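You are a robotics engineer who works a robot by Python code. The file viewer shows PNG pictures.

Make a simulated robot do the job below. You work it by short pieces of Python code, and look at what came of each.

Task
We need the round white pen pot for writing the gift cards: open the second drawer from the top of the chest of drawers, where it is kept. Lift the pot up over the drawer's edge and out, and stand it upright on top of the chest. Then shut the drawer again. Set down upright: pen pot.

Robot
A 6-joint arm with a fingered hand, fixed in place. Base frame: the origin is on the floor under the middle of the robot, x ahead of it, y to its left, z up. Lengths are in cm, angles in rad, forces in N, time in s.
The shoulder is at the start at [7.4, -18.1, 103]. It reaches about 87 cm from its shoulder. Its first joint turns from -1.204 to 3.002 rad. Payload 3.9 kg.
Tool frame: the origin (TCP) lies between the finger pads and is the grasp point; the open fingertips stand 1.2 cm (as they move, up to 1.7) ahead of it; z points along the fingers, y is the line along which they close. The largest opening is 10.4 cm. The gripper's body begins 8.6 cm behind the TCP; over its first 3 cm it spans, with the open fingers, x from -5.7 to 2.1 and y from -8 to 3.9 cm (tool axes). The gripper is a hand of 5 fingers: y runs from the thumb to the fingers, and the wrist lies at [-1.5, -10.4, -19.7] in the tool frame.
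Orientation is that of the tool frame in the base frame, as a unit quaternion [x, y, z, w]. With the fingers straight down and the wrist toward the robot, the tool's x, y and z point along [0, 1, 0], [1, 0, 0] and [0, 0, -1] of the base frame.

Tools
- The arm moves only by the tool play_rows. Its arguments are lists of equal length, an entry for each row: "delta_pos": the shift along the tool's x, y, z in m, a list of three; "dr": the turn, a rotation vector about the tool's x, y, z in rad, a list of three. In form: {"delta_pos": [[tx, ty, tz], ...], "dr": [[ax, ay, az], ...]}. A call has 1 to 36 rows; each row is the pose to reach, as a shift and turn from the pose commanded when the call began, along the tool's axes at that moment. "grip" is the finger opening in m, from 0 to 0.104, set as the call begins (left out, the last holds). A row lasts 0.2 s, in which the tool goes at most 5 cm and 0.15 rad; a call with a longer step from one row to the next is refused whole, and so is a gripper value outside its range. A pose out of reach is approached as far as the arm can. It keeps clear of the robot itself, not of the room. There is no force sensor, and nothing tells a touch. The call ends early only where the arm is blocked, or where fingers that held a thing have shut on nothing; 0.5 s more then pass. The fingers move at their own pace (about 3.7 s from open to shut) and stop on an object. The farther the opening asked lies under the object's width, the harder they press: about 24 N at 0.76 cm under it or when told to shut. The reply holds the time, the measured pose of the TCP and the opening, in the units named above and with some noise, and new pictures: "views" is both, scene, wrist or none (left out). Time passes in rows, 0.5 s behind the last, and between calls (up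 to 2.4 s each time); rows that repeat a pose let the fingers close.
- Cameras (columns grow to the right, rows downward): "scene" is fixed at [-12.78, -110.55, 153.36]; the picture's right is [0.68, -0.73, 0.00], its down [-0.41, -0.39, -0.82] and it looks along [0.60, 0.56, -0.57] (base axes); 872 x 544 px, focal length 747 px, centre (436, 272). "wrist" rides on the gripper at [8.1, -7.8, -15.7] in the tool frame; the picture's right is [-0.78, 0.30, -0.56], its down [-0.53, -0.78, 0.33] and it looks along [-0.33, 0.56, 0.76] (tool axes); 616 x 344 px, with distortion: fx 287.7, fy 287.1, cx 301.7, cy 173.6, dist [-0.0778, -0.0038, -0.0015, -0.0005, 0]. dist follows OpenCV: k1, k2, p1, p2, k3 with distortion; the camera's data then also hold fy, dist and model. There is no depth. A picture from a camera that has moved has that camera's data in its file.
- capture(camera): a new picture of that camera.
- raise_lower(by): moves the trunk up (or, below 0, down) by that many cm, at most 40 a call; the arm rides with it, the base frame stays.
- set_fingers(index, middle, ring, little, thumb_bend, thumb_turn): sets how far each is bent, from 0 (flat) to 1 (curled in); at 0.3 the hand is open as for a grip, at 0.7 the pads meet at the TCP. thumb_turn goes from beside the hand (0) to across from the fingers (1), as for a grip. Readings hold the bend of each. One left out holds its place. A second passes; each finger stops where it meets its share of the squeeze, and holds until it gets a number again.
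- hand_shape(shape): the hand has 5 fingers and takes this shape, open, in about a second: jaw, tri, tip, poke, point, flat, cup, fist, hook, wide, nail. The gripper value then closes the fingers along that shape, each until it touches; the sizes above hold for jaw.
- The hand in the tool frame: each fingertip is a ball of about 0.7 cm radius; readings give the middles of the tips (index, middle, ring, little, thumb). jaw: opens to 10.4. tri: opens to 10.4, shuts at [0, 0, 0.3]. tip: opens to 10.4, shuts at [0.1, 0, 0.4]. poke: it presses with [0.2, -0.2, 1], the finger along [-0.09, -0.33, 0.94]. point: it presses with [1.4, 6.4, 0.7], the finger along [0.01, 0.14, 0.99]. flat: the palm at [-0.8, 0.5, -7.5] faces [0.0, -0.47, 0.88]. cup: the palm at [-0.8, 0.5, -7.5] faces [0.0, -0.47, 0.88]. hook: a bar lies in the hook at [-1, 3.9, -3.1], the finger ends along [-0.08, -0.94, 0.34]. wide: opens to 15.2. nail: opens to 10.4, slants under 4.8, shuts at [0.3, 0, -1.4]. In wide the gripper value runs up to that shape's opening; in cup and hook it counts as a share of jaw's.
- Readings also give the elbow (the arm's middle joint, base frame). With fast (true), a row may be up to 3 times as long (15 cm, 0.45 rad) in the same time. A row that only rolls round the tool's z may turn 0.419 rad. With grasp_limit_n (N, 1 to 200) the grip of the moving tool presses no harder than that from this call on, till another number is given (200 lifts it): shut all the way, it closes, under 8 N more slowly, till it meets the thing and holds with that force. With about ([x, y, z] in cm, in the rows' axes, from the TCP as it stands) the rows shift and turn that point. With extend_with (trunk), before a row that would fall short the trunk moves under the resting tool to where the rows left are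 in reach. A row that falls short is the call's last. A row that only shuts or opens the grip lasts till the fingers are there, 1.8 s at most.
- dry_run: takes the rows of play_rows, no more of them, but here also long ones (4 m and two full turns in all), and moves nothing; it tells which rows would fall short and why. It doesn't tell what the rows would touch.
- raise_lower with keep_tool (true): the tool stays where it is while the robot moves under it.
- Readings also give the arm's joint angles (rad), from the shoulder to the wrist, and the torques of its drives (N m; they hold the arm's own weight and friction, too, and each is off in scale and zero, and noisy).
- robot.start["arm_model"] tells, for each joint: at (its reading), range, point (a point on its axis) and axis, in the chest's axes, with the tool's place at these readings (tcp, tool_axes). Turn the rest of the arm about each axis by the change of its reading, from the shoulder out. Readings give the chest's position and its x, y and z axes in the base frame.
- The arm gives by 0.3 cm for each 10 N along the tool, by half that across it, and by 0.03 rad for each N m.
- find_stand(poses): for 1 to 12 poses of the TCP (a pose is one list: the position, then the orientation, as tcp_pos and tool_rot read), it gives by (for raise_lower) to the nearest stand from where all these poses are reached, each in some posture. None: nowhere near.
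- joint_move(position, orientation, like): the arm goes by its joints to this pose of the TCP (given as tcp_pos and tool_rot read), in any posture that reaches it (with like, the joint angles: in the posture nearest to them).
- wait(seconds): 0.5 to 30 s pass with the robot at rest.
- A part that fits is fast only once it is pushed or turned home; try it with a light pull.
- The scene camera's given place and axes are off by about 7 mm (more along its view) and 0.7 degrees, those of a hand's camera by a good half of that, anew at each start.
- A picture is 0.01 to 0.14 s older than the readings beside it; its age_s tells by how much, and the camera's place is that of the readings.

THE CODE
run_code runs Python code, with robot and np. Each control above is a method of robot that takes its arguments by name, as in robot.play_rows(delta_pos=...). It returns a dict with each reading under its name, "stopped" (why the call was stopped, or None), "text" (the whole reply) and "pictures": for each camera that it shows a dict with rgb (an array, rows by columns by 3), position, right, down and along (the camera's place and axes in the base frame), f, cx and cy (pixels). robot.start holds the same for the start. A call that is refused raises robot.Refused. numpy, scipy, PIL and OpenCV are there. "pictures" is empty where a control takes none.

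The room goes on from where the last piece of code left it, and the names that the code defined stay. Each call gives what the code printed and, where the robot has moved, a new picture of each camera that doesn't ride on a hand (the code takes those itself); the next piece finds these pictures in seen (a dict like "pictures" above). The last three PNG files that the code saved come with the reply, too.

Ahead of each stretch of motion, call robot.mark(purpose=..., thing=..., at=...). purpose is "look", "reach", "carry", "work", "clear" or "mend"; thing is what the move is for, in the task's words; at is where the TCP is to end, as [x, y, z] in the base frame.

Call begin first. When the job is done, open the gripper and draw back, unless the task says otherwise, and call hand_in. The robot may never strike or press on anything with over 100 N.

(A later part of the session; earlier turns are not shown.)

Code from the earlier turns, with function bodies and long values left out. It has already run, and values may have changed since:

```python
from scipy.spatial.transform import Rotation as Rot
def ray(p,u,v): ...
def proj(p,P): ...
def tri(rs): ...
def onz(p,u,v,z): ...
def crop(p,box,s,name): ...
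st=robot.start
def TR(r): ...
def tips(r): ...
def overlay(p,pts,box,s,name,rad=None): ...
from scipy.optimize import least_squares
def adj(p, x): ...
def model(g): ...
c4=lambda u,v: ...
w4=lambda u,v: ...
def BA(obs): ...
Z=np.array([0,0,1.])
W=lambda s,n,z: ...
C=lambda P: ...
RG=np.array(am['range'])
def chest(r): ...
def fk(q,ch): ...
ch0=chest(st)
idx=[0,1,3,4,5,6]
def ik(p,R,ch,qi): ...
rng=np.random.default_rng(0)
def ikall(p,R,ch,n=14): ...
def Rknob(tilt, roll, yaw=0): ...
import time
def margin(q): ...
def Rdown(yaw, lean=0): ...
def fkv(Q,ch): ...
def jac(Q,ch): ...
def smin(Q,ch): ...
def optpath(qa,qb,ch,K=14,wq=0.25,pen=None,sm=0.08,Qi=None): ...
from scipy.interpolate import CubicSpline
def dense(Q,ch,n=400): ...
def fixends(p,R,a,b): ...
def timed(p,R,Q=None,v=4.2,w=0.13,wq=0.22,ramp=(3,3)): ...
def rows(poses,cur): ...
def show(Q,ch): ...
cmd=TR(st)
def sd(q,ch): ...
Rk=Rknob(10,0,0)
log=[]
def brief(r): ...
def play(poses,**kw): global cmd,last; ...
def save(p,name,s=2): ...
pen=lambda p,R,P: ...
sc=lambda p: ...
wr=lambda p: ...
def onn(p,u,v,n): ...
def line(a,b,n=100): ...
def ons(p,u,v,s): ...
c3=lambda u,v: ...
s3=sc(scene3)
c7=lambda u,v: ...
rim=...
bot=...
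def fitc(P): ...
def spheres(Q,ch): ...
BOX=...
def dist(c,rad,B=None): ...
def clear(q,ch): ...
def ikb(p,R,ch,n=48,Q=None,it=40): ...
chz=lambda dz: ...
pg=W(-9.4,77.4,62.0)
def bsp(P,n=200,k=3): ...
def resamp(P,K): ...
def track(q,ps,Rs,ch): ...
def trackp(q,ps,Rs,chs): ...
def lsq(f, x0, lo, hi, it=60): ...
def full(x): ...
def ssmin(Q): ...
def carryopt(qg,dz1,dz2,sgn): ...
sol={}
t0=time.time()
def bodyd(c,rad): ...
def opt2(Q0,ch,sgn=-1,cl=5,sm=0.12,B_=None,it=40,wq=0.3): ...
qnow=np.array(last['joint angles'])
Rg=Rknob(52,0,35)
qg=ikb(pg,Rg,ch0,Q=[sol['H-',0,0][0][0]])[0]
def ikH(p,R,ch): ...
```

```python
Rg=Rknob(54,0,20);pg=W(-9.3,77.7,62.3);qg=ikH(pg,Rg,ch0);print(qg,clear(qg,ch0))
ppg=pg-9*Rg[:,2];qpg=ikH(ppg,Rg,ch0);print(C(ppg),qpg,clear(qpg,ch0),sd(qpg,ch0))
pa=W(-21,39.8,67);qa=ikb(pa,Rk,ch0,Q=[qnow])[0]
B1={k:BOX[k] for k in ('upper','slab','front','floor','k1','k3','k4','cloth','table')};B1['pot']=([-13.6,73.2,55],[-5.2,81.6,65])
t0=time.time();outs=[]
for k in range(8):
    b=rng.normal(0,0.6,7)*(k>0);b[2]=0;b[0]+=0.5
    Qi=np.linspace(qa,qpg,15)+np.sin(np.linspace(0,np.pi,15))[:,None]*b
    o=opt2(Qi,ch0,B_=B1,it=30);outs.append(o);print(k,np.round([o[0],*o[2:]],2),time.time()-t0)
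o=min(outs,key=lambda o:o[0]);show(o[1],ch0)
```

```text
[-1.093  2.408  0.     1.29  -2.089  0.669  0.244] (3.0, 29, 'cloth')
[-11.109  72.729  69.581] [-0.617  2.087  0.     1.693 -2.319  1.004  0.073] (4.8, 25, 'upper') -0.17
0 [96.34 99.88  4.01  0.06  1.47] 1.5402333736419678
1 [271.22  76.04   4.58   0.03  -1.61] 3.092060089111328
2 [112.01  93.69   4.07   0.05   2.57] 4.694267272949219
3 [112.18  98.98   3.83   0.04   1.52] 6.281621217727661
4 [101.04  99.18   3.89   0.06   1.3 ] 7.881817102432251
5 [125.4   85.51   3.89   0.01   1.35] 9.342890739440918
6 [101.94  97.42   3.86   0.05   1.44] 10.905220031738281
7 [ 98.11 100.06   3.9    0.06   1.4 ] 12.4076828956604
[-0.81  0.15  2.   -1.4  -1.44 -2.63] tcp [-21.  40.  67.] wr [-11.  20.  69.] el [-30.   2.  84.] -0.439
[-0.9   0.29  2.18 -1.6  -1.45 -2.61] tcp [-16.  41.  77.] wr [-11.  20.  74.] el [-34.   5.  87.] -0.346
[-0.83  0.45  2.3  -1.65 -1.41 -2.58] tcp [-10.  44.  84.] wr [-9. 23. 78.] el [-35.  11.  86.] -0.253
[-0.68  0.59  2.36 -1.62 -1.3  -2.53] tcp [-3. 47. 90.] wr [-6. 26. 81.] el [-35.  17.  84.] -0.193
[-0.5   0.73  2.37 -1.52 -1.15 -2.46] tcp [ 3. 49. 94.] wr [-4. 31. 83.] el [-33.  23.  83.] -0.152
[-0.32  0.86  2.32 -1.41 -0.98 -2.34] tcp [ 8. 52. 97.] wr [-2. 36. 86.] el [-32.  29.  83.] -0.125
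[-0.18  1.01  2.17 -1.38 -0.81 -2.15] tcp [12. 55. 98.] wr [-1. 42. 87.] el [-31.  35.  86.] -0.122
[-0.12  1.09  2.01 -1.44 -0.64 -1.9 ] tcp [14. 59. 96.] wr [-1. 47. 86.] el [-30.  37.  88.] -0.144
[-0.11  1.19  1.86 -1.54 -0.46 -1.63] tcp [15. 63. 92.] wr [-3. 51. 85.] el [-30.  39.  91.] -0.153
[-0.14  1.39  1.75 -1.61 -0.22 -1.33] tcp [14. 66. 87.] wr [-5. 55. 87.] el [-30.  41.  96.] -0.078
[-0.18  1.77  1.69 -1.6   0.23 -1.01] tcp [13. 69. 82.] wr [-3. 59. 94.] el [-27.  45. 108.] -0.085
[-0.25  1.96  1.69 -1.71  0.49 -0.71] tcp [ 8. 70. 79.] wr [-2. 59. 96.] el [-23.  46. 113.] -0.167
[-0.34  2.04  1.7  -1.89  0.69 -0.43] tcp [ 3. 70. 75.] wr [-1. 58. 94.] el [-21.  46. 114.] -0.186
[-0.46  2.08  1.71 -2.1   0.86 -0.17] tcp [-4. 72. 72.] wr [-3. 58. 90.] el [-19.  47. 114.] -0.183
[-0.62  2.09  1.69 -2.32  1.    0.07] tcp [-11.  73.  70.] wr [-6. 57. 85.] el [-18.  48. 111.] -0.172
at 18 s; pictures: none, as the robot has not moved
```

```python
def boxes(out):
    B={k:v for k,v in BOX.items() if k in ('upper','slab','lower','k1','k2','table','punch')}
    for k in ('front','k3','k4'):
        B[k]=tuple(np.array(a,float)+[0,34.3-out,0] for a in BOX[k])
    return B
t0=time.time();pc=[]
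for s_ in (-33,-20,-10,0,10,20,30):
  for tilt in (20,40,60):
    for yaw in (-40,-20,0,20,40):
      for roll in (-120,-90,-60,-30,0,30):
        R=Rknob(tilt,roll,yaw)
        for q in ikb(W(s_,43,70),R,ch0,16,it=22):
            if sd(q,ch0)>-0.1 or abs(q[6])>2.3 or q[4]>0.5: continue
            Qp=track(q,[W(s_,n_,70) for n_ in (50,57,64,71,78.3)],[R]*5,ch0)
            if Qp is None: continue
            c,rad=spheres(Qp[-1],ch0);d=dist(c,rad,boxes(0))[0].min(1)
            pc.append((s_,tilt,yaw,roll,q,Qp))
            print(s_,tilt,yaw,roll,q[idx].round(2),Qp[-1][idx].round(2),'mg %.2f sm %.2f cl %.1f'%(min(margin(q),*map(margin,Qp)),smin(Qp,ch0).min(),np.r_[d[:22],d[-2:]].min()))
  if time.time()-t0>100: print('cut',s_);break
print(time.time()-t0)
```

```text
-33 20 -40 -120 [-1.1   0.69  1.85 -1.36 -1.76  2.16] [-0.25  1.01  1.06 -1.13 -1.08  2.13] mg 0.05 sm 0.15 cl 2.7
-20 20 -40 -120 [-0.78  0.36  1.98 -1.66 -1.52  1.74] [ 0.03  0.79  1.2  -1.25 -1.09  1.76] mg 0.37 sm 0.28 cl 2.7
-20 20 -40 -90 [-0.6   0.25  1.9  -1.64 -1.72  2.08] [ 0.26  0.65  1.   -1.32 -1.31  2.14] mg 0.28 sm 0.27 cl 3.3
-20 20 -20 -120 [-0.99  0.59  1.93 -1.75 -1.49  2.04] [-0.22  0.99  1.2  -1.42 -0.95  2.21] mg 0.16 sm 0.21 cl 4.2
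-20 40 -40 -120 [-0.92  0.46  2.24 -1.31 -1.45  1.69] [-0.1   0.96  1.47 -0.67 -1.08  1.57] mg 0.23 sm 0.05 cl 1.4
-20 40 -40 -90 [-0.69  0.27  2.18 -1.33 -1.62  1.91] [ 0.17  0.75  1.32 -0.81 -1.3   1.83] mg 0.28 sm 0.25 cl 1.8
-20 40 -40 -60 [-0.49  0.2   2.15 -1.24 -1.88  2.17] [ 0.4   0.64  1.14 -0.82 -1.51  2.15] mg 0.05 sm 0.30 cl 2.0
-20 40 -20 -90 [-0.98  0.5   2.18 -1.38 -1.47  2.22] [-0.19  0.99  1.44 -0.77 -1.06  2.13] mg 0.17 sm 0.06 cl 2.6
-10 20 -40 -120 [-0.55  0.04  1.98 -1.9  -1.31  1.55] [ 0.26  0.58  1.18 -1.41 -1.08  1.57] mg 0.44 sm 0.30 cl 2.7
-10 20 -40 -90 [-0.38 -0.02  1.85 -1.9  -1.58  1.93] [ 0.46  0.47  0.93 -1.5  -1.34  2.04] mg 0.38 sm 0.27 cl 3.3
-10 20 -40 -60 [-0.22 -0.06  1.78 -1.79 -1.83  2.28] [ 0.67  0.4   0.67 -1.42 -1.56  2.49] mg 0.17 sm 0.21 cl 3.6
-10 20 -20 -120 [-0.75  0.28  2.01 -1.94 -1.21  1.81] [ 0.03  0.78  1.27 -1.5  -0.86  1.92] mg 0.40 sm 0.26 cl 4.2
-10 20 -20 -90 [-0.6   0.11  1.92 -1.94 -1.38  2.16] [ 0.2   0.61  1.14 -1.5  -1.09  2.22] mg 0.51 sm 0.29 cl 4.4
-10 20 0 -120 [-0.92  0.62  1.97 -1.98 -1.25  2.09] [-0.13  0.99  1.19 -1.84 -0.78  2.52] mg 0.23 sm 0.22 cl 4.3
-10 40 -40 -120 [-0.6  -0.04  2.23 -1.56 -1.14  1.33] [ 0.23  0.64  1.43 -0.86 -1.08  1.26] mg 0.29 sm 0.33 cl 1.4
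-10 40 -40 -90 [-0.42 -0.12  2.11 -1.64 -1.41  1.69] [ 0.41  0.51  1.23 -1.04 -1.31  1.69] mg 0.28 sm 0.33 cl 1.8
-10 40 -40 -60 [-0.23 -0.13  2.03 -1.57 -1.73  2.  ] [ 0.62  0.43  1.   -1.05 -1.54  2.11] mg 0.17 sm 0.30 cl 2.0
-10 40 -20 -120 [-0.85  0.31  2.25 -1.54 -1.04  1.61] [-0.06  0.9   1.51 -0.84 -0.79  1.55] mg 0.26 sm 0.15 cl 2.6
-10 40 -20 -90 [-0.67  0.04  2.19 -1.62 -1.16  1.88] [ 0.14  0.69  1.43 -0.93 -1.04  1.79] mg 0.32 sm 0.32 cl 2.6
-10 40 -20 -60 [-0.49 -0.12  2.16 -1.58 -1.36  2.1 ] [ 0.33  0.55  1.33 -0.93 -1.3   2.06] mg 0.28 sm 0.34 cl 3.1
-10 40 0 -90 [-0.91  0.42  2.19 -1.61 -1.12  2.17] [-0.14  0.96  1.46 -1.01 -0.76  2.18] mg 0.24 sm 0.14 cl 3.0
-10 40 0 -60 [-0.75  0.11  2.21 -1.54 -1.15  2.3 ] [ 0.06  0.75  1.48 -0.82 -1.02  2.19] mg 0.30 sm 0.26 cl 3.1
-10 60 -40 -120 [-0.57 -0.    2.46 -1.06 -1.22  1.02] [ 0.23  0.78  1.59 -0.31 -1.2   1.1 ] mg 0.05 sm 0.13 cl -0.3
-10 60 -40 -90 [-0.36 -0.13  2.34 -1.25 -1.47  1.35] [ 0.44  0.6   1.41 -0.57 -1.43  1.44] mg 0.17 sm 0.28 cl 0.1
-10 60 -20 -90 [-0.64  0.03  2.44 -1.13 -1.18  1.42] [ 0.16  0.81  1.61 -0.35 -1.17  1.46] mg 0.08 sm 0.13 cl 0.5
-10 60 -20 -60 [-0.4  -0.12  2.38 -1.2  -1.47  1.63] [ 0.4   0.63  1.46 -0.49 -1.45  1.72] mg 0.14 sm 0.25 cl 0.9
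-10 60 -20 30 [-0.61  2.25  2.23 -1.58  1.09  1.18] [-1.09  2.38  0.74 -0.78  1.22 -0.14] mg 0.06 sm 0.19 cl -4.3
-10 60 0 -60 [-0.69  0.08  2.46 -1.06 -1.21  1.72] [ 0.11  0.86  1.64 -0.27 -1.17  1.76] mg 0.05 sm 0.06 cl 0.8
-10 60 0 -30 [-0.42 -0.07  2.45 -1.03 -1.54  1.84] [ 0.37  0.7   1.52 -0.29 -1.49  1.96] mg 0.06 sm 0.18 cl 1.3
-10 60 0 30 [-0.66  2.35  2.35 -1.82  1.07  1.17] [-0.93  2.32  1.   -1.07  1.   -0.24] mg 0.16 sm 0.11 cl -3.4
0 20 -40 -120 [-0.34 -0.24  1.88 -2.15 -1.19  1.48] [ 0.47  0.38  1.05 -1.6  -1.08  1.49] mg 0.16 sm 0.29 cl 2.7
0 20 -40 -90 [-0.18 -0.24  1.71 -2.12 -1.54  1.88] [ 0.68  0.3   0.72 -1.68 -1.39  2.04] mg 0.16 sm 0.23 cl 3.3
0 20 -40 -60 [-0.01 -0.25  1.6  -1.99 -1.83  2.26] [ 0.98  0.25  0.24 -1.57 -1.64  2.64] mg 0.15 sm 0.08 cl 3.6
0 20 -20 -120 [-0.53 -0.04  1.99 -2.17 -0.98  1.69] [ 0.26  0.55  1.23 -1.63 -0.8   1.72] mg 0.36 sm 0.26 cl 4.2
0 20 -20 -90 [-0.39 -0.16  1.86 -2.18 -1.25  2.08] [ 0.41  0.42  1.05 -1.68 -1.09  2.12] mg 0.24 sm 0.29 cl 4.4
0 20 0 -120 [-0.68  0.29  2.03 -2.16 -0.92  1.94] [ 0.11  0.78  1.24 -1.92 -0.62  2.27] mg 0.48 sm 0.22 cl 4.3
0 40 -40 -90 [-0.21 -0.4   1.95 -1.9  -1.33  1.66] [ 0.63  0.31  1.04 -1.26 -1.32  1.68] mg 0.00 sm 0.31 cl 1.8
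0 40 -40 -60 [-0.02 -0.37  1.83 -1.81 -1.69  2.  ] [ 0.85  0.26  0.74 -1.24 -1.57  2.18] mg 0.03 sm 0.23 cl 0.7
0 40 -20 -120 [-0.58 -0.19  2.21 -1.75 -0.7   1.33] [ 0.25  0.56  1.47 -0.92 -0.77  1.17] mg 0.21 sm 0.27 cl 2.6
0 40 -20 -90 [-0.45 -0.33  2.1  -1.89 -0.97  1.76] [ 0.39  0.43  1.33 -1.13 -1.03  1.63] mg 0.07 sm 0.32 cl 2.6
0 40 0 -120 [-0.75  0.26  2.25 -1.66 -0.67  1.56] [ 0.06  0.83  1.45 -1.06 -0.4   1.59] mg 0.26 sm 0.13 cl 1.9
0 40 0 -90 [-0.63 -0.05  2.18 -1.8  -0.77  1.9 ] [ 0.18  0.63  1.44 -1.05 -0.71  1.77] mg 0.33 sm 0.24 cl 3.0
0 40 0 -60 [-0.51 -0.3   2.14 -1.8  -0.92  2.13] [ 0.33  0.47  1.39 -1.01 -1.01  1.98] mg 0.10 sm 0.32 cl 3.1
0 40 20 -90 [-0.79  0.43  2.19 -1.74 -0.79  2.16] [ 0.02  0.92  1.36 -1.45 -0.39  2.47] mg 0.32 sm 0.13 cl 1.4
0 40 20 -60 [-0.68  0.04  2.21 -1.69 -0.77  2.26] [ 0.13  0.69  1.46 -0.94 -0.67  2.14] mg 0.30 sm 0.23 cl 2.6
0 40 20 -30 [-0.56 -0.31  2.25 -1.53 -0.8   2.26] [ 0.27  0.55  1.52 -0.69 -1.    2.17] mg 0.09 sm 0.30 cl 2.6
0 40 40 0 [-0.56 -0.33  2.44 -0.97 -0.82  2.01] [ 0.23  0.7   1.65 -0.2  -1.05  2.26] mg 0.07 sm 0.21 cl 1.6
0 60 -40 -60 [ 0.06 -0.39  2.03 -1.54 -1.74  1.67] [ 0.88  0.3   0.92 -0.88 -1.63  1.88] mg 0.01 sm 0.28 cl -0.8
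0 60 0 -90 [-0.53 -0.33  2.43 -1.06 -0.69  0.92] [ 0.26  0.68  1.62 -0.33 -0.92  1.16] mg 0.07 sm 0.22 cl 0.7
0 60 20 -60 [-0.55 -0.28  2.46 -0.97 -0.75  1.17] [ 0.23  0.72  1.64 -0.25 -0.93  1.43] mg 0.06 sm 0.19 cl 0.4
10 20 -40 -90 [ 0.04 -0.39  1.48 -2.27 -1.6   1.86] [ 1.06  0.16  0.12 -1.84 -1.53  2.26] mg 0.01 sm 0.04 cl 3.3
10 20 -20 -120 [-0.34 -0.31  1.89 -2.41 -0.87  1.66] [ 0.48  0.34  1.09 -1.8  -0.79  1.64] mg 0.09 sm 0.26 cl 4.2
10 20 -20 -90 [-0.19 -0.37  1.7  -2.38 -1.23  2.04] [ 0.64  0.24  0.83 -1.86 -1.13  2.12] mg 0.04 sm 0.25 cl 4.4
10 20 0 -120 [-0.46 -0.03  2.   -2.4  -0.67  1.89] [ 0.34  0.55  1.19 -2.03 -0.52  2.1 ] mg 0.37 sm 0.21 cl 4.3
10 20 0 -90 [-0.37 -0.2   1.86 -2.42 -0.94  2.26] [ 0.44  0.4   1.06 -1.93 -0.82  2.33] mg 0.20 sm 0.26 cl 4.9
10 20 20 -120 [-0.53  0.35  2.03 -2.38 -0.62  2.16] [ 0.3   0.77  1.19 -2.68 -0.46  2.97] mg 0.03 sm 0.21 cl 3.2
10 40 0 -120 [-0.49 -0.25  2.18 -1.8  -0.33  1.26] [ 0.35  0.49  1.41 -0.9  -0.4   1.02] mg 0.15 sm 0.13 cl 1.9
10 40 0 -90 [-0.43 -0.4   2.08 -2.08 -0.6   1.84] [ 0.42  0.37  1.31 -1.2  -0.69  1.61] mg 0.00 sm 0.23 cl 3.0
10 40 20 -90 [-0.52 -0.05  2.16 -1.88 -0.42  1.89] [ 0.3   0.59  1.33 -1.27 -0.31  1.89] mg 0.35 sm 0.10 cl 1.4
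10 40 20 -60 [-0.46 -0.36  2.12 -1.93 -0.55  2.13] [ 0.39  0.41  1.36 -1.05 -0.66  1.91] mg 0.04 sm 0.22 cl 2.6
10 40 40 -60 [-0.54  0.02  2.17 -1.69 -0.4   2.16] [ 0.29  0.62  1.33 -1.1  -0.25  2.16] mg 0.34 sm 0.07 cl 0.3
20 20 0 -120 [-0.27 -0.3   1.88 -2.68 -0.57  1.91] [ 0.56  0.35  1.03 -2.2  -0.51  2.03] mg 0.10 sm 0.21 cl 4.3
20 20 0 -90 [-0.16 -0.4   1.68 -2.61 -0.94  2.22] [ 0.67  0.22  0.81 -2.11 -0.87  2.33] mg 0.00 sm 0.23 cl 4.9
20 40 20 -90 [-0.31 -0.38  2.03 -2.15 -0.28  1.85] [ 0.53  0.34  1.18 -1.34 -0.31  1.68] mg 0.02 sm 0.10 cl 1.4
20 40 40 -60 [-0.32 -0.36  2.05 -1.87 -0.23  1.98] [ 0.52  0.35  1.21 -1.05 -0.27  1.81] mg 0.04 sm 0.08 cl 0.3
20 60 40 -120 [-0.08 -0.23  2.48  0.22 -1.11 -0.72] [ 0.7   0.57  1.37  0.98 -0.82 -0.77] mg 0.03 sm 0.25 cl -2.2
6.1801598072052
at 18 s; pictures: none, as the robot has not moved
```

```python
from scipy.ndimage import gaussian_filter1d
def up(Q,K): return CubicSpline(np.linspace(0,1,len(Q)),Q)(np.linspace(0,1,K))
def qres(Q,ch,n):
    p,R,_,_=fkv(Q,ch)
    d=np.sqrt((np.linalg.norm(np.diff(p,axis=0),axis=1)/4)**2+(Rot.from_matrix(R[1:]@R[:-1].transpose(0,2,1)).magnitude()/0.15)**2+(np.linalg.norm(np.diff(Q,axis=0),axis=1)/0.3)**2)
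    s=np.r_[0,np.cumsum(d+1e-9)];u=np.linspace(0,s[-1],n)
    return np.array([np.interp(u,s,Q[:,i]) for i in range(7)]).T
def smooth(Q,sg):
    k=int(4*sg)+1;E=np.vstack([2*Q[0]-Q[k:0:-1],Q,2*Q[-1]-Q[-2:-k-2:-1]]);return gaussian_filter1d(E,sg,axis=0)[k:-k]
ch1=(ch0[0]-W(0.2,-0.3,0.3),ch0[1])   # model offset seen in the readings
qs0=ikb(*cmd,ch1,Q=[qnow])[0]
pa=W(-20.6,40.3,66);qa=ikb(pa,Rk,ch1,Q=[qnow])[0]
qg=ikH(pg,Rg,ch1);ppg=pg-10*Rg[:,2]+W(1.5,0,1);qpg=ikH(ppg,Rg,ch1);print(C(ppg),qpg)
Qi=up(o[1],19);Qi[0]=qa;Qi[-1]=qpg
o2=opt2(Qi,ch1,B_=B1,it=40,sm=0.08,cl=4.5);print(np.round([o2[0],*o2[2:]],2))
Qall=smooth(qres(np.vstack([np.linspace(qs0,qa,10),up(o2[1],300),np.linspace(qpg,qg,20)]),ch1,500),7)
p,R,_,_=fkv(Qall,ch1);p,R=fixends(p,R,cmd,(pg,Rg))
for k in range(0,500,20):
    c,rad=spheres(Qall[k],ch1)
    print(k,Qall[k][idx].round(2),C(p[k]).round(1),sd(Qall[k],ch1),clear(Qall[k],ch1),bodyd(c,rad).min().round(1))
path2=timed(p,R,Qall,w=0.14,wq=0.25);print(len(path2))
print(robot.dry_run(**rows(path2[:36],cmd))['text'])
sub=path2[1::2]+[path2[-1]]+[(W(*a),Rg) for a in [(-9,73.5,65),(-8,70,70),(-4,70,80),(-2,70,92),(-2,71,105),(-5,86,105),(-5,86,101.4)]]
print(len(sub),robot.dry_run(**rows(sub,cmd))['text'])
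```

```text
[-9.81  72.177 71.39 ] [-0.53   2.079  0.     1.755 -2.294  1.073  0.031]
[62.18 96.    3.82  0.04  2.09]
0 [-0.68  0.17  1.86 -1.37 -1.43 -2.62] [-20.4  42.8  63.4] -0.43 (1.1, 25, 'front') -3.6
20 [-0.83  0.17  2.02 -1.45 -1.43 -2.62] [-20.2  40.5  68.3] -0.44 (3.0, 25, 'front') -3.4
40 [-0.92  0.25  2.13 -1.53 -1.44 -2.62] [-18.6  40.7  73.6] -0.38 (2.3, 26, 'front') -0.3
60 [-0.96  0.33  2.24 -1.6  -1.46 -2.62] [-16.1  41.3  78.8] -0.3 (2.6, 27, 'front') 2.3
80 [-0.94  0.42  2.32 -1.62 -1.46 -2.61] [-12.8  42.7  83. ] -0.25 (4.4, 28, 'front') 2.5
100 [-0.85  0.52  2.36 -1.61 -1.42 -2.59] [-9.1 44.7 86.1] -0.21 (6.1, 24, 'front') 3.1
120 [-0.74  0.63  2.38 -1.57 -1.37 -2.57] [-5.2 47.  88.8] -0.18 (7.2, 19, 'front') 4.1
140 [-0.62  0.73  2.38 -1.49 -1.3  -2.54] [-1.3 49.3 91.2] -0.15 (8.5, 19, 'front') 5.5
160 [-0.49  0.83  2.37 -1.38 -1.2  -2.5 ] [ 2.6 51.6 93.6] -0.12 (6.5, 11, 'front') 7.9
180 [-0.37  0.93  2.34 -1.26 -1.09 -2.43] [ 6.3 54.  95.6] -0.09 (4.3, 11, 'front') 11.0
200 [-0.27  1.04  2.25 -1.19 -0.95 -2.3 ] [ 9.8 56.8 96.6] -0.08 (2.9, 11, 'front') 15.0
220 [-0.2   1.14  2.1  -1.21 -0.77 -2.11] [12.3 60.  95.6] -0.08 (3.6, 11, 'front') 18.5
240 [-0.18  1.21  1.96 -1.3  -0.6  -1.88] [13.4 62.9 92.6] -0.09 (6.0, 11, 'front') 19.2
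260 [-0.17  1.28  1.84 -1.41 -0.44 -1.66] [13.6 65.1 89.1] -0.1 (6.1, 26, 'k2') 19.9
280 [-0.17  1.37  1.75 -1.52 -0.27 -1.44] [13.4 67.  85.8] -0.09 (4.9, 25, 'k2') 20.7
300 [-0.18  1.49  1.7  -1.57 -0.1  -1.26] [13.2 68.2 83.3] -0.03 (4.8, 25, 'k2') 21.3
320 [-0.19  1.64  1.68 -1.59  0.09 -1.11] [12.6 69.  81.5] -0.03 (4.5, 25, 'upper') 21.3
340 [-0.21  1.78  1.68 -1.64  0.27 -0.94] [11.  69.5 79.9] -0.09 (4.4, 25, 'upper') 20.9
360 [-0.23  1.87  1.69 -1.74  0.44 -0.75] [ 8.5 69.8 77.9] -0.13 (4.4, 25, 'upper') 20.4
380 [-0.27  1.95  1.71 -1.85  0.59 -0.56] [ 5.3 70.2 76.2] -0.15 (4.4, 25, 'upper') 19.9
400 [-0.32  2.    1.73 -1.97  0.73 -0.39] [ 1.5 70.7 74.6] -0.15 (4.4, 25, 'upper') 19.4
420 [-0.38  2.04  1.75 -2.1   0.86 -0.22] [-2.6 71.3 73.2] -0.16 (4.4, 25, 'upper') 19.0
440 [-0.47  2.07  1.75 -2.22  0.99 -0.07] [-6.9 71.9 72. ] -0.16 (4.3, 25, 'upper') 18.8
460 [-0.62  2.13  1.68 -2.26  1.    0.06] [-10.5  73.3  70.2] -0.2 (4.0, 25, 'upper') 18.1
480 [-0.86  2.28  1.49 -2.18  0.84  0.16] [-11.1  76.   66.6] -0.28 (4.0, 22, 'upper') 16.8
35
every row is in reach
fingertips at the last pose, as now bent (base frame): [[48.6, -62.7, 62.6], [47.3, -62.3, 61.4], [46.0, -61.3, 60.8], [42.9, -63.3, 60.9], [49.3, -59.8, 62.3]]
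25 would fall short: row 11, 12, 13, 14, 15, 16, 17, 18, 19, 20, 21, 22, 23, 24, 25 (row 11: the arm can't take that pose from this posture; short by 2.2 cm and 0.262 rad; another posture of the arm reaches the last pose; with extend_with the robot looks for a place from which the rows are in reach)
fingertips at the last pose, as now bent (base frame): [[57.5, -65.5, 101.7], [56.2, -65.1, 100.5], [55.0, -64.1, 99.9], [51.8, -66.1, 100.0], [58.3, -62.7, 101.4]]
at 18 s; pictures: scene
```

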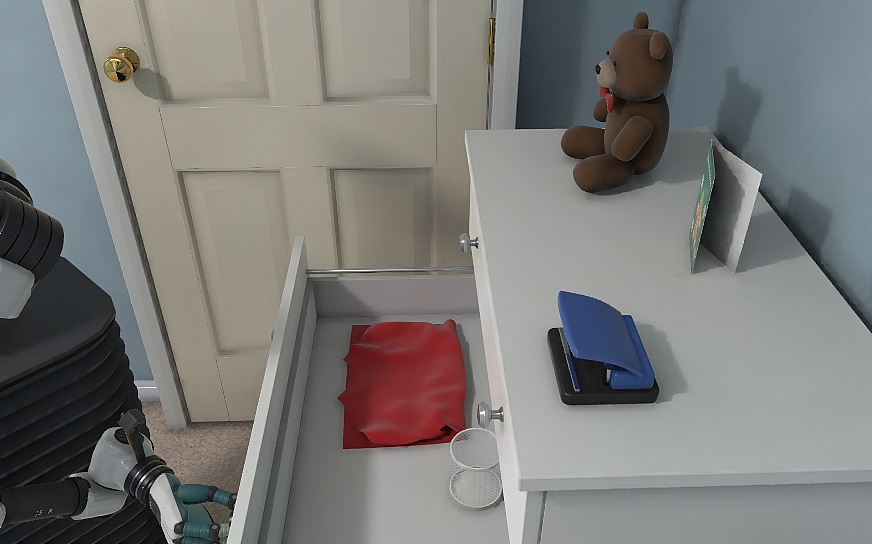

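```python
def camat(p,R):
    d=dict(wrist0);d['position']=p+R@np.array([8.1,-7.8,-15.7])
    for k,v in (('right',[-0.78,0.30,-0.56]),('down',[-0.53,-0.78,0.33]),('along',[-0.33,0.56,0.76])): d[k]=R@np.array(v)
    return d
for a in (80,140,200,240,260):
    for b in (380,420,450):
        Ql=np.linspace(Qall[a],Qall[b],30);d=dist(*spheres(Ql,ch1),B1);pl=fkv(Ql,ch1)[0]
        k,i,j=np.unravel_index(d.argmin(),d.shape)
        print(a,b,d.min().round(1),k,i,list(B1)[j],C(pl).max(0).round(0),C(pl).min(0).round(0))
for k in (240,380,400,420,440,450,460): print(k,proj(camat(p[k],R[k]),W(-9.4,77.4,64.5)).round(0)*2,proj(camat(p[k],R[k]),W(-9.4,77.4,55.6)).round(0)*2)
```

```text
80 380 -4.2 15 11 front [12. 70. 83.] [-13.  43.  70.]
80 420 -4.5 19 15 front [11. 71. 83.] [-13.  43.  63.]
80 450 -4.2 20 15 front [ 9. 72. 83.] [-13.  40.  58.]
140 380 -1.2 10 11 front [16. 70. 91.] [-1. 48. 73.]
140 420 -2.9 17 17 front [16. 71. 91.] [-3. 45. 67.]
140 450 -3.9 18 15 front [14. 72. 91.] [-9. 43. 62.]
200 380 2.9 1 11 front [19. 70. 97.] [ 5. 54. 75.]
200 420 2.9 1 11 front [19. 71. 97.] [-3. 51. 70.]
200 450 -1.2 21 27 cloth [18. 72. 97.] [-9. 50. 65.]
240 380 4.4 29 25 upper [17. 70. 93.] [ 5. 61. 76.]
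240 420 3.5 27 26 pot [17. 71. 93.] [-3. 59. 71.]
240 450 0.5 19 27 cloth [17. 72. 93.] [-9. 58. 66.]
260 380 4.4 29 25 upper [15. 70. 89.] [ 5. 64. 76.]
260 420 3.4 26 26 pot [15. 71. 89.] [-3. 62. 71.]
260 450 1.0 18 27 cloth [15. 72. 89.] [-9. 61. 67.]
240 [910. 186.] [554. 356.]
380 [792. 170.] [778. 224.]
400 [696. 234.] [690. 288.]
420 [616. 310.] [618. 366.]
440 [548. 396.] [560. 456.]
450 [520. 440.] [538. 502.]
460 [508. 474.] [528. 538.]
at 18 s; pictures: none, as the robot has not moved
```

```python
B2=dict(B1);B2['wall']=([4,75.5,60],[39,123,100]);B2['front']=([-39,44.6,53],[39,47,74.8])
o3=opt2(o2[1],ch1,B_=B2,it=40,sm=0.06,cl=5);print(np.round([o3[0],*o3[2:]],2))
Qall=smooth(qres(np.vstack([np.linspace(qs0,qa,10),up(o3[1],300),np.linspace(qpg,qg,20)]),ch1,500),7)
p,R,_,_=fkv(Qall,ch1);p,R=fixends(p,R,cmd,(pg,Rg));P2,R2=p,R
for k in range(0,500,20):
    c,rad=spheres(Qall[k],ch1)
    print(k,Qall[k][idx].round(2),C(p[k]).round(1),sd(Qall[k],ch1),clear(Qall[k],ch1),bodyd(c,rad).min().round(1))
for a in (140,170,200,240):
    for b in (360,380,400,420):
        Ql=np.linspace(Qall[a],Qall[b],30);d=dist(*spheres(Ql,ch1),B1);pl=fkv(Ql,ch1)[0]
        k,i,j=np.unravel_index(d.argmin(),d.shape)
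        print(a,b,d.min().round(1),k,i,list(B1)[j],C(pl).max(0).round(0),C(pl).min(0).round(0))
```

```text
[ 65.6  101.97   4.     0.03   2.39]
0 [-0.68  0.17  1.86 -1.37 -1.43 -2.62] [-20.4  42.8  63.4] -0.43 (1.1, 25, 'front') -3.6
20 [-0.83  0.17  2.02 -1.47 -1.44 -2.63] [-20.4  40.2  68.5] -0.44 (3.2, 25, 'front') -3.4
40 [-0.94  0.25  2.12 -1.56 -1.47 -2.65] [-19.1  40.1  73.9] -0.39 (2.8, 26, 'front') -0.1
60 [-0.99  0.35  2.23 -1.64 -1.51 -2.67] [-16.7  40.6  79.3] -0.31 (4.0, 27, 'front') 2.5
80 [-0.97  0.46  2.31 -1.68 -1.53 -2.69] [-13.2  41.9  83.8] -0.25 (6.3, 28, 'front') 2.8
100 [-0.88  0.59  2.36 -1.67 -1.5  -2.71] [-9.  44.  87.1] -0.21 (7.9, 21, 'front') 3.5
120 [-0.76  0.7   2.38 -1.62 -1.44 -2.72] [-4.7 46.3 89.9] -0.17 (8.7, 19, 'front') 4.4
140 [-0.63  0.82  2.38 -1.53 -1.35 -2.72] [-0.2 48.7 92.5] -0.14 (8.8, 11, 'front') 5.8
160 [-0.49  0.92  2.39 -1.41 -1.24 -2.71] [ 4.1 50.9 95.1] -0.1 (6.2, 11, 'front') 8.1
180 [-0.37  1.01  2.37 -1.26 -1.1  -2.67] [ 8.2 52.8 97.2] -0.07 (5.2, 11, 'front') 10.9
200 [-0.25  1.11  2.29 -1.18 -0.93 -2.55] [12.1 55.1 98.1] -0.05 (4.7, 11, 'front') 14.6
220 [-0.18  1.19  2.14 -1.21 -0.73 -2.35] [14.8 57.7 96.8] -0.06 (5.4, 11, 'front') 19.0
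240 [-0.16  1.26  2.01 -1.29 -0.55 -2.11] [16.1 60.  93.7] -0.07 (7.4, 11, 'front') 19.7
260 [-0.16  1.33  1.9  -1.4  -0.38 -1.86] [16.5 61.7 90. ] -0.07 (8.3, 27, 'k2') 20.4
280 [-0.16  1.41  1.83 -1.51 -0.21 -1.62] [16.4 63.  86.6] -0.06 (6.6, 25, 'k2') 21.1
300 [-0.17  1.54  1.79 -1.57 -0.03 -1.41] [16.  63.9 83.8] -0.01 (6.0, 25, 'k2') 21.4
320 [-0.18  1.68  1.78 -1.61  0.15 -1.22] [15.  64.5 81.7] -0.04 (6.6, 25, 'k2') 21.3
340 [-0.19  1.79  1.78 -1.68  0.33 -1.01] [13.  64.9 79.5] -0.09 (8.7, 25, 'upper') 20.9
360 [-0.21  1.87  1.79 -1.78  0.49 -0.8 ] [10.2 65.4 77.4] -0.11 (8.6, 25, 'upper') 20.4
380 [-0.24  1.94  1.81 -1.89  0.64 -0.6 ] [ 6.6 66.3 75.6] -0.12 (8.0, 25, 'upper') 19.9
400 [-0.29  1.99  1.81 -2.    0.77 -0.42] [ 2.6 67.8 74.2] -0.13 (7.0, 25, 'upper') 19.5
420 [-0.36  2.03  1.8  -2.11  0.89 -0.25] [-1.8 69.4 73. ] -0.14 (5.9, 25, 'upper') 19.1
440 [-0.45  2.06  1.78 -2.22  1.   -0.09] [-6.3 71.  72. ] -0.15 (4.9, 25, 'upper') 18.8
460 [-0.6   2.12  1.7  -2.26  1.01  0.05] [-10.3  73.1  70.4] -0.19 (4.1, 25, 'upper') 18.2
480 [-0.85  2.27  1.5  -2.18  0.84  0.16] [-11.1  75.9  66.7] -0.28 (3.9, 22, 'upper') 16.8
140 360 -0.1 10 11 front [18. 65. 93.] [-0. 48. 76.]
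140 380 0.0 10 11 front [17. 66. 93.] [-0. 46. 73.]
140 400 -0.9 16 19 front [17. 68. 93.] [-0. 45. 70.]
140 420 -2.6 16 19 front [16. 69. 93.] [-2. 43. 67.]
170 360 2.6 7 11 front [19. 65. 96.] [ 6. 49. 77.]
170 380 2.7 6 11 front [19. 66. 96.] [ 6. 48. 74.]
170 400 2.1 17 19 front [19. 68. 96.] [ 3. 46. 72.]
170 420 -0.1 16 19 front [18. 69. 96.] [-2. 45. 69.]
200 360 4.7 0 11 front [20. 65. 98.] [10. 52. 77.]
200 380 4.7 0 11 front [20. 66. 98.] [ 7. 51. 75.]
200 400 4.7 0 11 front [20. 68. 98.] [ 3. 50. 73.]
200 420 2.9 20 29 front [20. 69. 98.] [-2. 49. 70.]
240 360 7.4 0 11 front [19. 65. 94.] [10. 58. 77.]
240 380 7.4 0 11 front [19. 66. 94.] [ 7. 57. 76.]
240 400 6.6 29 27 pot [19. 68. 94.] [ 3. 57. 73.]
240 420 4.6 28 26 pot [19. 69. 94.] [-2. 56. 71.]
at 18 s; pictures: none, as the robot has not moved
```

```python
ka,kb=235,410
pathA=timed(P2[:ka+1],R2[:ka+1],Qall[:ka+1],v=4.0,w=0.12,wq=0.2,ramp=(3,2));print(len(pathA))
d=robot.dry_run(**rows(pathA,cmd));print(d['text'])
assert 'every row is in reach' in d['text']
robot.mark(purpose='clear',thing='knob of the second drawer from the top',at=cmd[0].tolist())
r=play([cmd],grip=0.06)
assert r['opening']>5
robot.mark(purpose='reach',thing='round white pen pot',at=pg.tolist())
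r=play(pathA,grip=0.104,views='both');print(Qall[ka])
r4=r;wrist4=r['pictures']['wrist'];scene4=r['pictures']['scene'];save(wrist4,'w.png')
```

```text
20
every row is in reach
fingertips at the last pose, as now bent (base frame): [[54.2, -31.4, 95.4], [54.7, -31.2, 93.7], [54.5, -30.9, 92.1], [55.9, -33.7, 90.2], [52.3, -29.2, 94.8]]
t 20.0 stopped None tcp(snz) [-20.486  42.729  63.56 ] err [-0.116 -0.021  0.21 ] [ 0.001 -0.002  0.002] open 6.12
 q [-0.688, 0.178, 0.0, 1.868, -1.368, -1.431, -2.618] tau [-5.9, 2.85, 0.41, 5.75, -0.89, -0.56, -0.07]
 tips [[0.65, 3.62, 0.45], [-1.13, 3.78, 0.36], [-2.71, 3.79, -0.07], [-4.19, 4.51, -1.32], [0.02, -3.81, 0.3]] bend [0.47, 0.47, 0.47, 0.43, 0.47, 0.99]
 chest [3.57, -0.27, 103.97] [0.97, 0.0006, -0.243] [-15.0, 30.7]
t 25.3 stopped None tcp(snz) [16.044 59.437 94.63 ] err [ 0.156 -0.036  0.088] [-0.001 -0.     0.002] open 9.79
 q [-0.148, 1.22, 0.0, 2.053, -1.243, -0.571, -2.218] tau [5.73, 11.25, 0.51, 4.27, 0.13, -0.59, -0.12]
 tips [[0.59, 5.79, 0.31], [-1.1, 5.89, 0.42], [-2.71, 5.89, -0.01], [-4.23, 5.64, -1.99], [-0.03, -6.03, 0.16]] bend [0.3, 0.3, 0.3, 0.31, 0.34, 0.97]
 chest [3.68, -0.33, 103.86] [0.9696, 0.0009, -0.2448] [-15.0, 30.7]
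[-0.163  1.244  0.     2.04  -1.267 -0.59  -2.17 ]
at 25 s; pictures: scene, w.png
```

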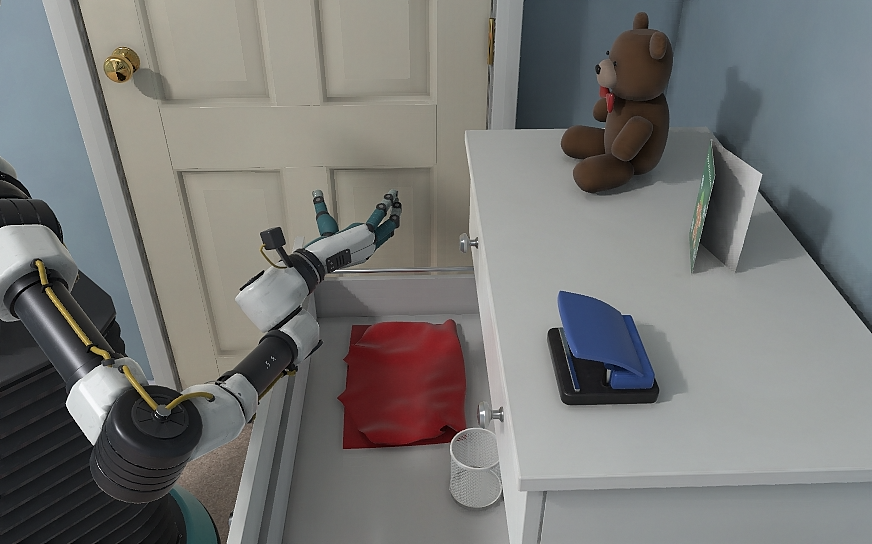

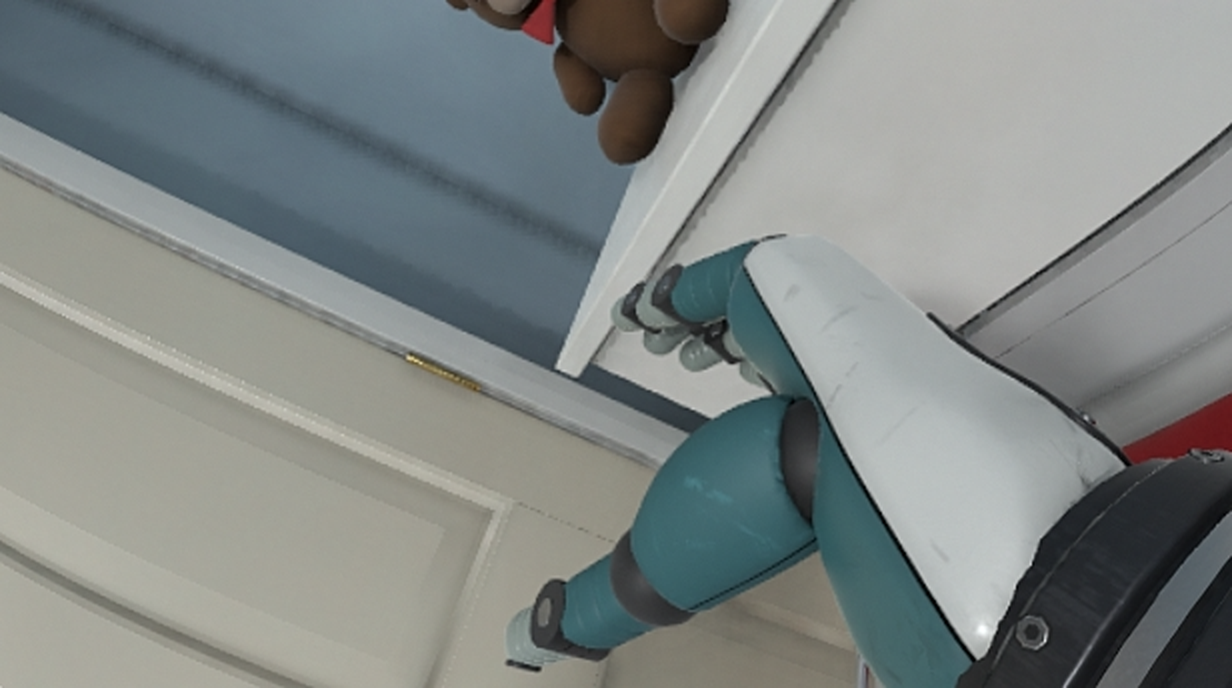

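```python
Ql=np.linspace(np.array(last['joint angles']),Qall[kb],30);print(dist(*spheres(Ql,ch1),B1).min())
def jmove(p,R,like):
    global cmd,last
    r=robot.joint_move(position=list(map(float,p)),orientation=Rot.from_matrix(R).as_quat().tolist(),like=list(map(float,like)))
    cmd=(np.array(p),np.array(R));last=r;log.append(r);brief(r)
    if r['stopped']: print(r['text'])
    return r
r=jmove(P2[kb],R2[kb],Qall[kb]);print(Qall[kb])
r5=r;wrist5=robot.capture(camera='wrist')['pictures']['wrist'];save(wrist5,'w.png')
def circ(c,rad,z,n=24): return [W(c[0]+rad*np.cos(a),c[1]+rad*np.sin(a),z) for a in np.linspace(0,2*np.pi,n,endpoint=False)]
overlay(wr(wrist5),circ((-9.4,77.4),4,64.5)+circ((-9.4,77.4),4,55.7),(250,50,450,220),6,'a.png')
```

```text
5.59879483067297
t 31.0 stopped None tcp(snz) [ 0.529 68.414 73.47 ] err [ 0.095 -0.194 -0.07 ] [ 0.004 -0.005  0.   ] open 9.79
 q [-0.316, 2.009, 0.0, 1.813, -2.063, 0.834, -0.339] tau [8.58, 11.13, 0.41, -2.14, -0.12, 0.15, -0.07]
 tips [[0.59, 5.79, 0.31], [-1.1, 5.89, 0.42], [-2.76, 5.99, 0.07], [-4.23, 5.64, -1.99], [-0.03, -6.03, 0.16]] bend [0.3, 0.3, 0.3, 0.31, 0.34, 0.97]
 chest [3.66, -0.35, 103.82] [0.9694, 0.001, -0.2456] [-15.0, 30.7]
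[-0.324  2.016  0.     1.807 -2.058  0.828 -0.333]
at 31 s; pictures: scene, w.png, a.png
```

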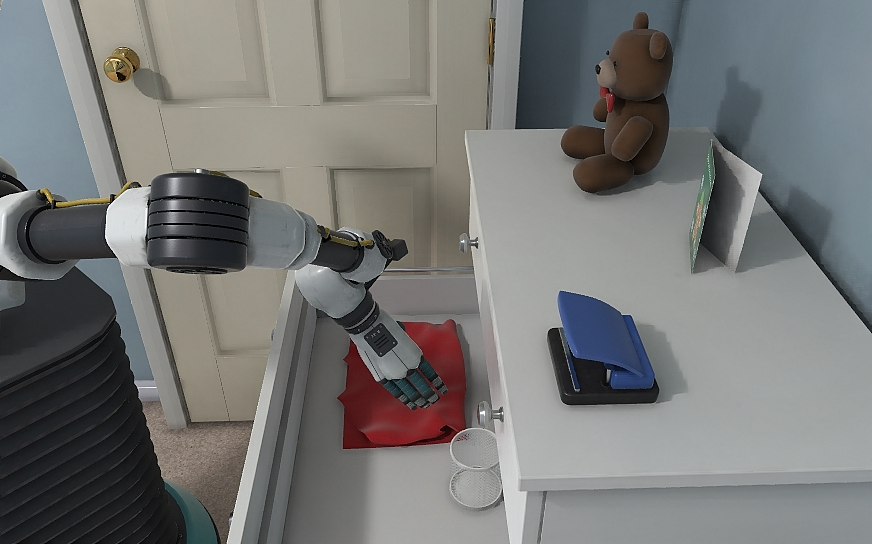

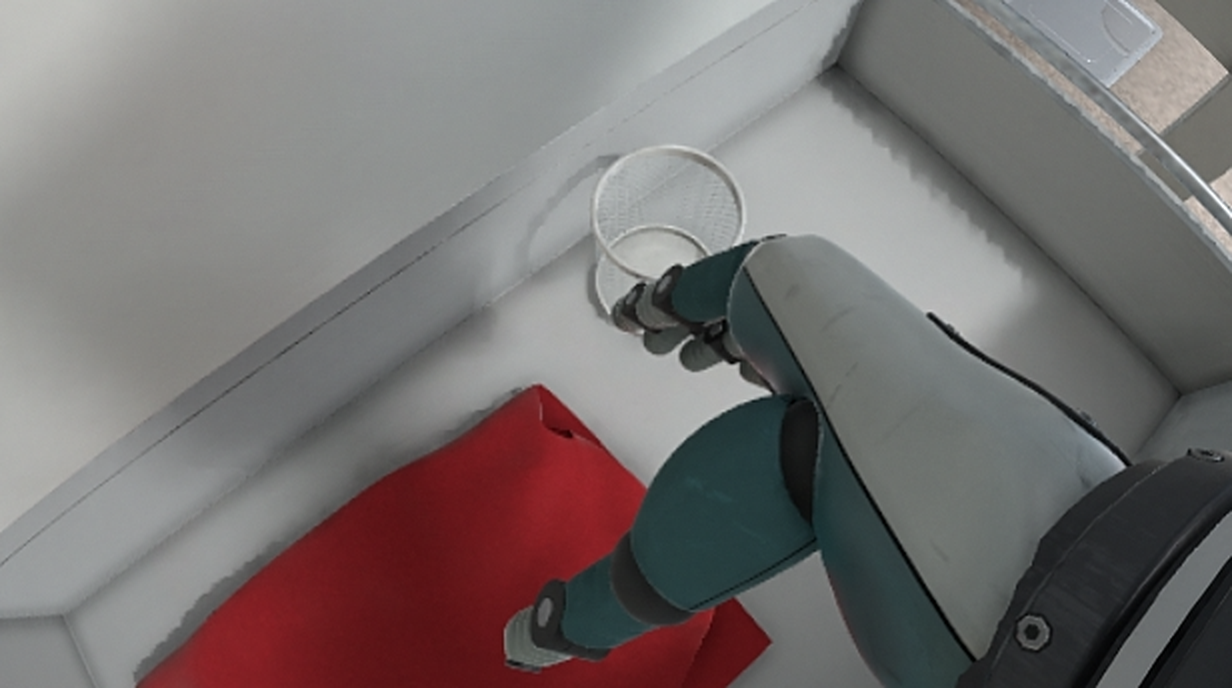

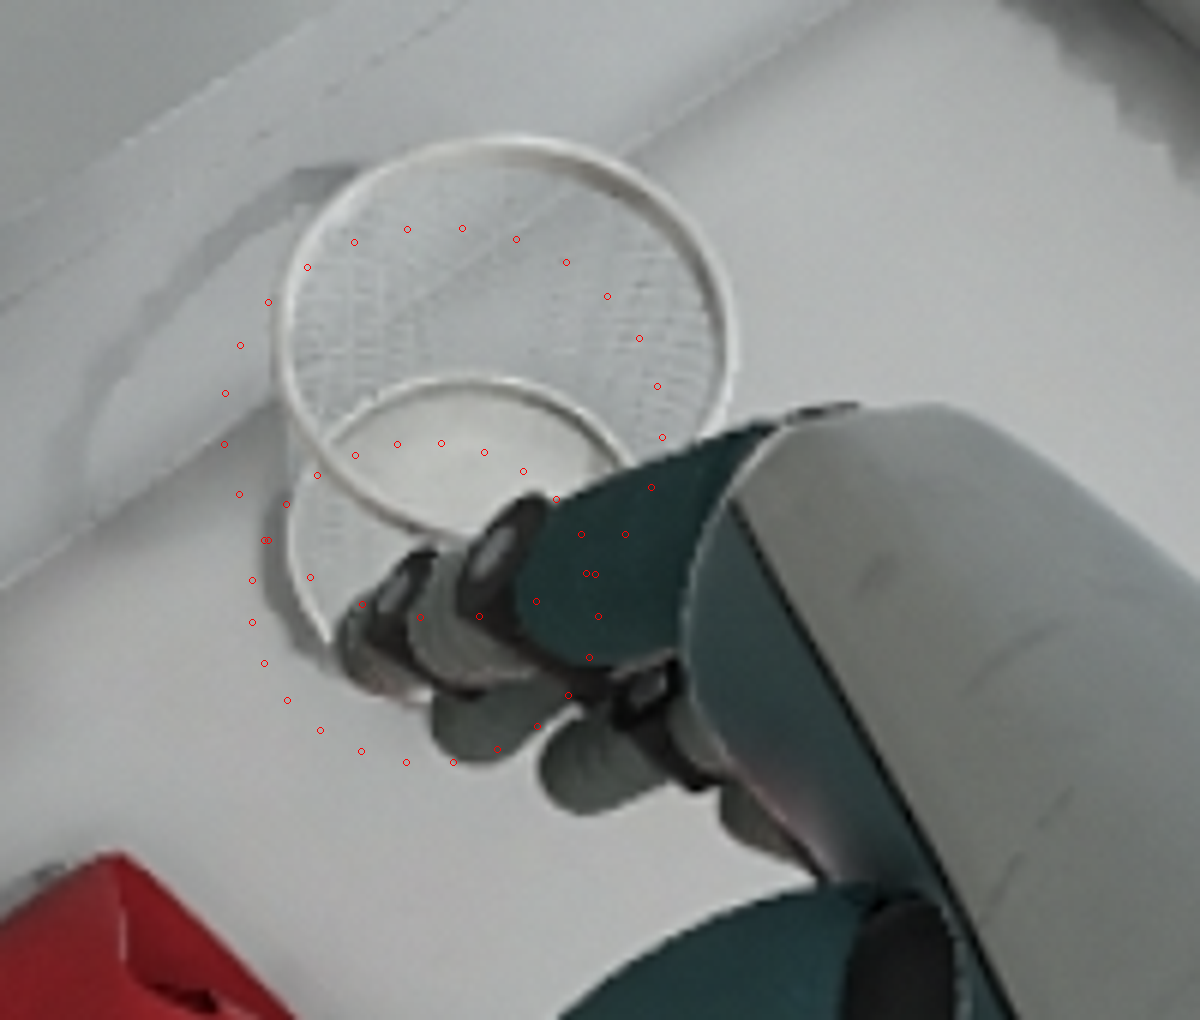

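```python
w5=wr(wrist5);c6=lambda u,v:np.array((250+u/6,50+v/6))
wrim=[c6(*a) for a in [(282,340),(305,255),(370,183),(450,147),(520,140),(600,157),(680,222),(725,310),(728,380),(712,425),(300,415),(345,475),(410,520)]]
wbot=[c6(*a) for a in [(335,438),(400,392),(470,379),(550,395),(615,448),(292,550),(302,600),(330,645)]]
def fres(x):
    s_,n_,z0,z1,r0,r1=x;out=[]
    for cam,pts,z,rr in ((s3,rim,z1,r1),(s3,bot,z0,r0),(w5,wrim,z1,r1),(w5,wbot,z0,r0)):
        out+=[np.linalg.norm(C(onz(cam,*a,z))[:2]-[s_,n_])-rr for a in pts]
    return out
s=least_squares(fres,[-10,77,56,65,4,4]);print(s.x,s.fun.round(2));pot=s.x
for nm,uv in dict(backnear=(836,66),backfar=(63,617),frontnear=(1181,395),cloth=(538,385)).items(): print(nm,C(onz(w5,uv[0]/2,uv[1]/2,pot[2]-0.3)))
print('top drawer lower edge',C(onn(w5,400/2,240/2,79.3)),C(onn(w5,650/2,78/2,79.3)))
```

```text
[-10.715  77.336  57.265  66.058   4.02    3.955] [ 0.07  0.05  0.04  0.02 -0.1  -0.18  0.07  0.05 -0.03 -0.   -0.07  0.03
 -0.07 -0.18  0.02  0.03 -0.04 -0.1  -0.1   0.04  0.07  0.01 -0.01 -0.05
 -0.02  0.06  0.12  0.15 -0.04 -0.07 -0.03 -0.04 -0.01 -0.01  0.03  0.01
  0.04  0.03  0.03 -0.07  0.07  0.09  0.07]
backnear [-33.732  82.904  56.965]
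backfar [33.813 83.197 56.965]
frontnear [-33.89   48.489  56.965]
cloth [-0.119 76.567 56.965]
top drawer lower edge [ 1.321 79.3   74.174] [-10.544  79.3    74.044]
at 31 s; pictures: none, as the robot has not moved
```

```python
p0_,R0_=TR(st);s0=sc(scene0);w0=wr(wrist0)
def toolx(cam,u,v,x):
    o,d=ray(cam,u,v);o=R0_.T@(o-p0_);d=R0_.T@d;return o+d*(x-o[0])/d[0]
for nm,uv,x in [('idx DIP',(857,397),-0.2),('idx PIP',(787,258),-0.3),('little PIP',(941,265),-5.1),('little DIP',(1006,360),-5.0),('thumb IP',(285,535),-0.9),('thumb MCP',(262,285),0),('thumb meta',(272,100),0)]:
    print(nm,toolx(s0,140+uv[0]/8,uv[1]/8,x))
for nm,uv,x in [('idx DIP',(385,195),1.4),('idx PIP',(452,168),1.5),('thumb IP',(215,808),0.9)]:
    print(nm,toolx(w0,220+uv[0]/4,100+uv[1]/4,x))
```

```text
idx DIP [-0.2    5.186 -1.364]
idx PIP [-0.3    4.247 -3.794]
little PIP [-5.1    3.855 -4.806]
little DIP [-5.     4.834 -3.122]
thumb IP [-0.9   -5.21  -2.035]
thumb MCP [ 0.    -4.31  -5.295]
thumb meta [ 0.    -3.583 -7.782]
idx DIP [ 1.4    4.992 -1.684]
idx PIP [ 1.5    4.304 -3.857]
thumb IP [ 0.9   -5.224 -2.222]
at 31 s; pictures: none, as the robot has not moved
```

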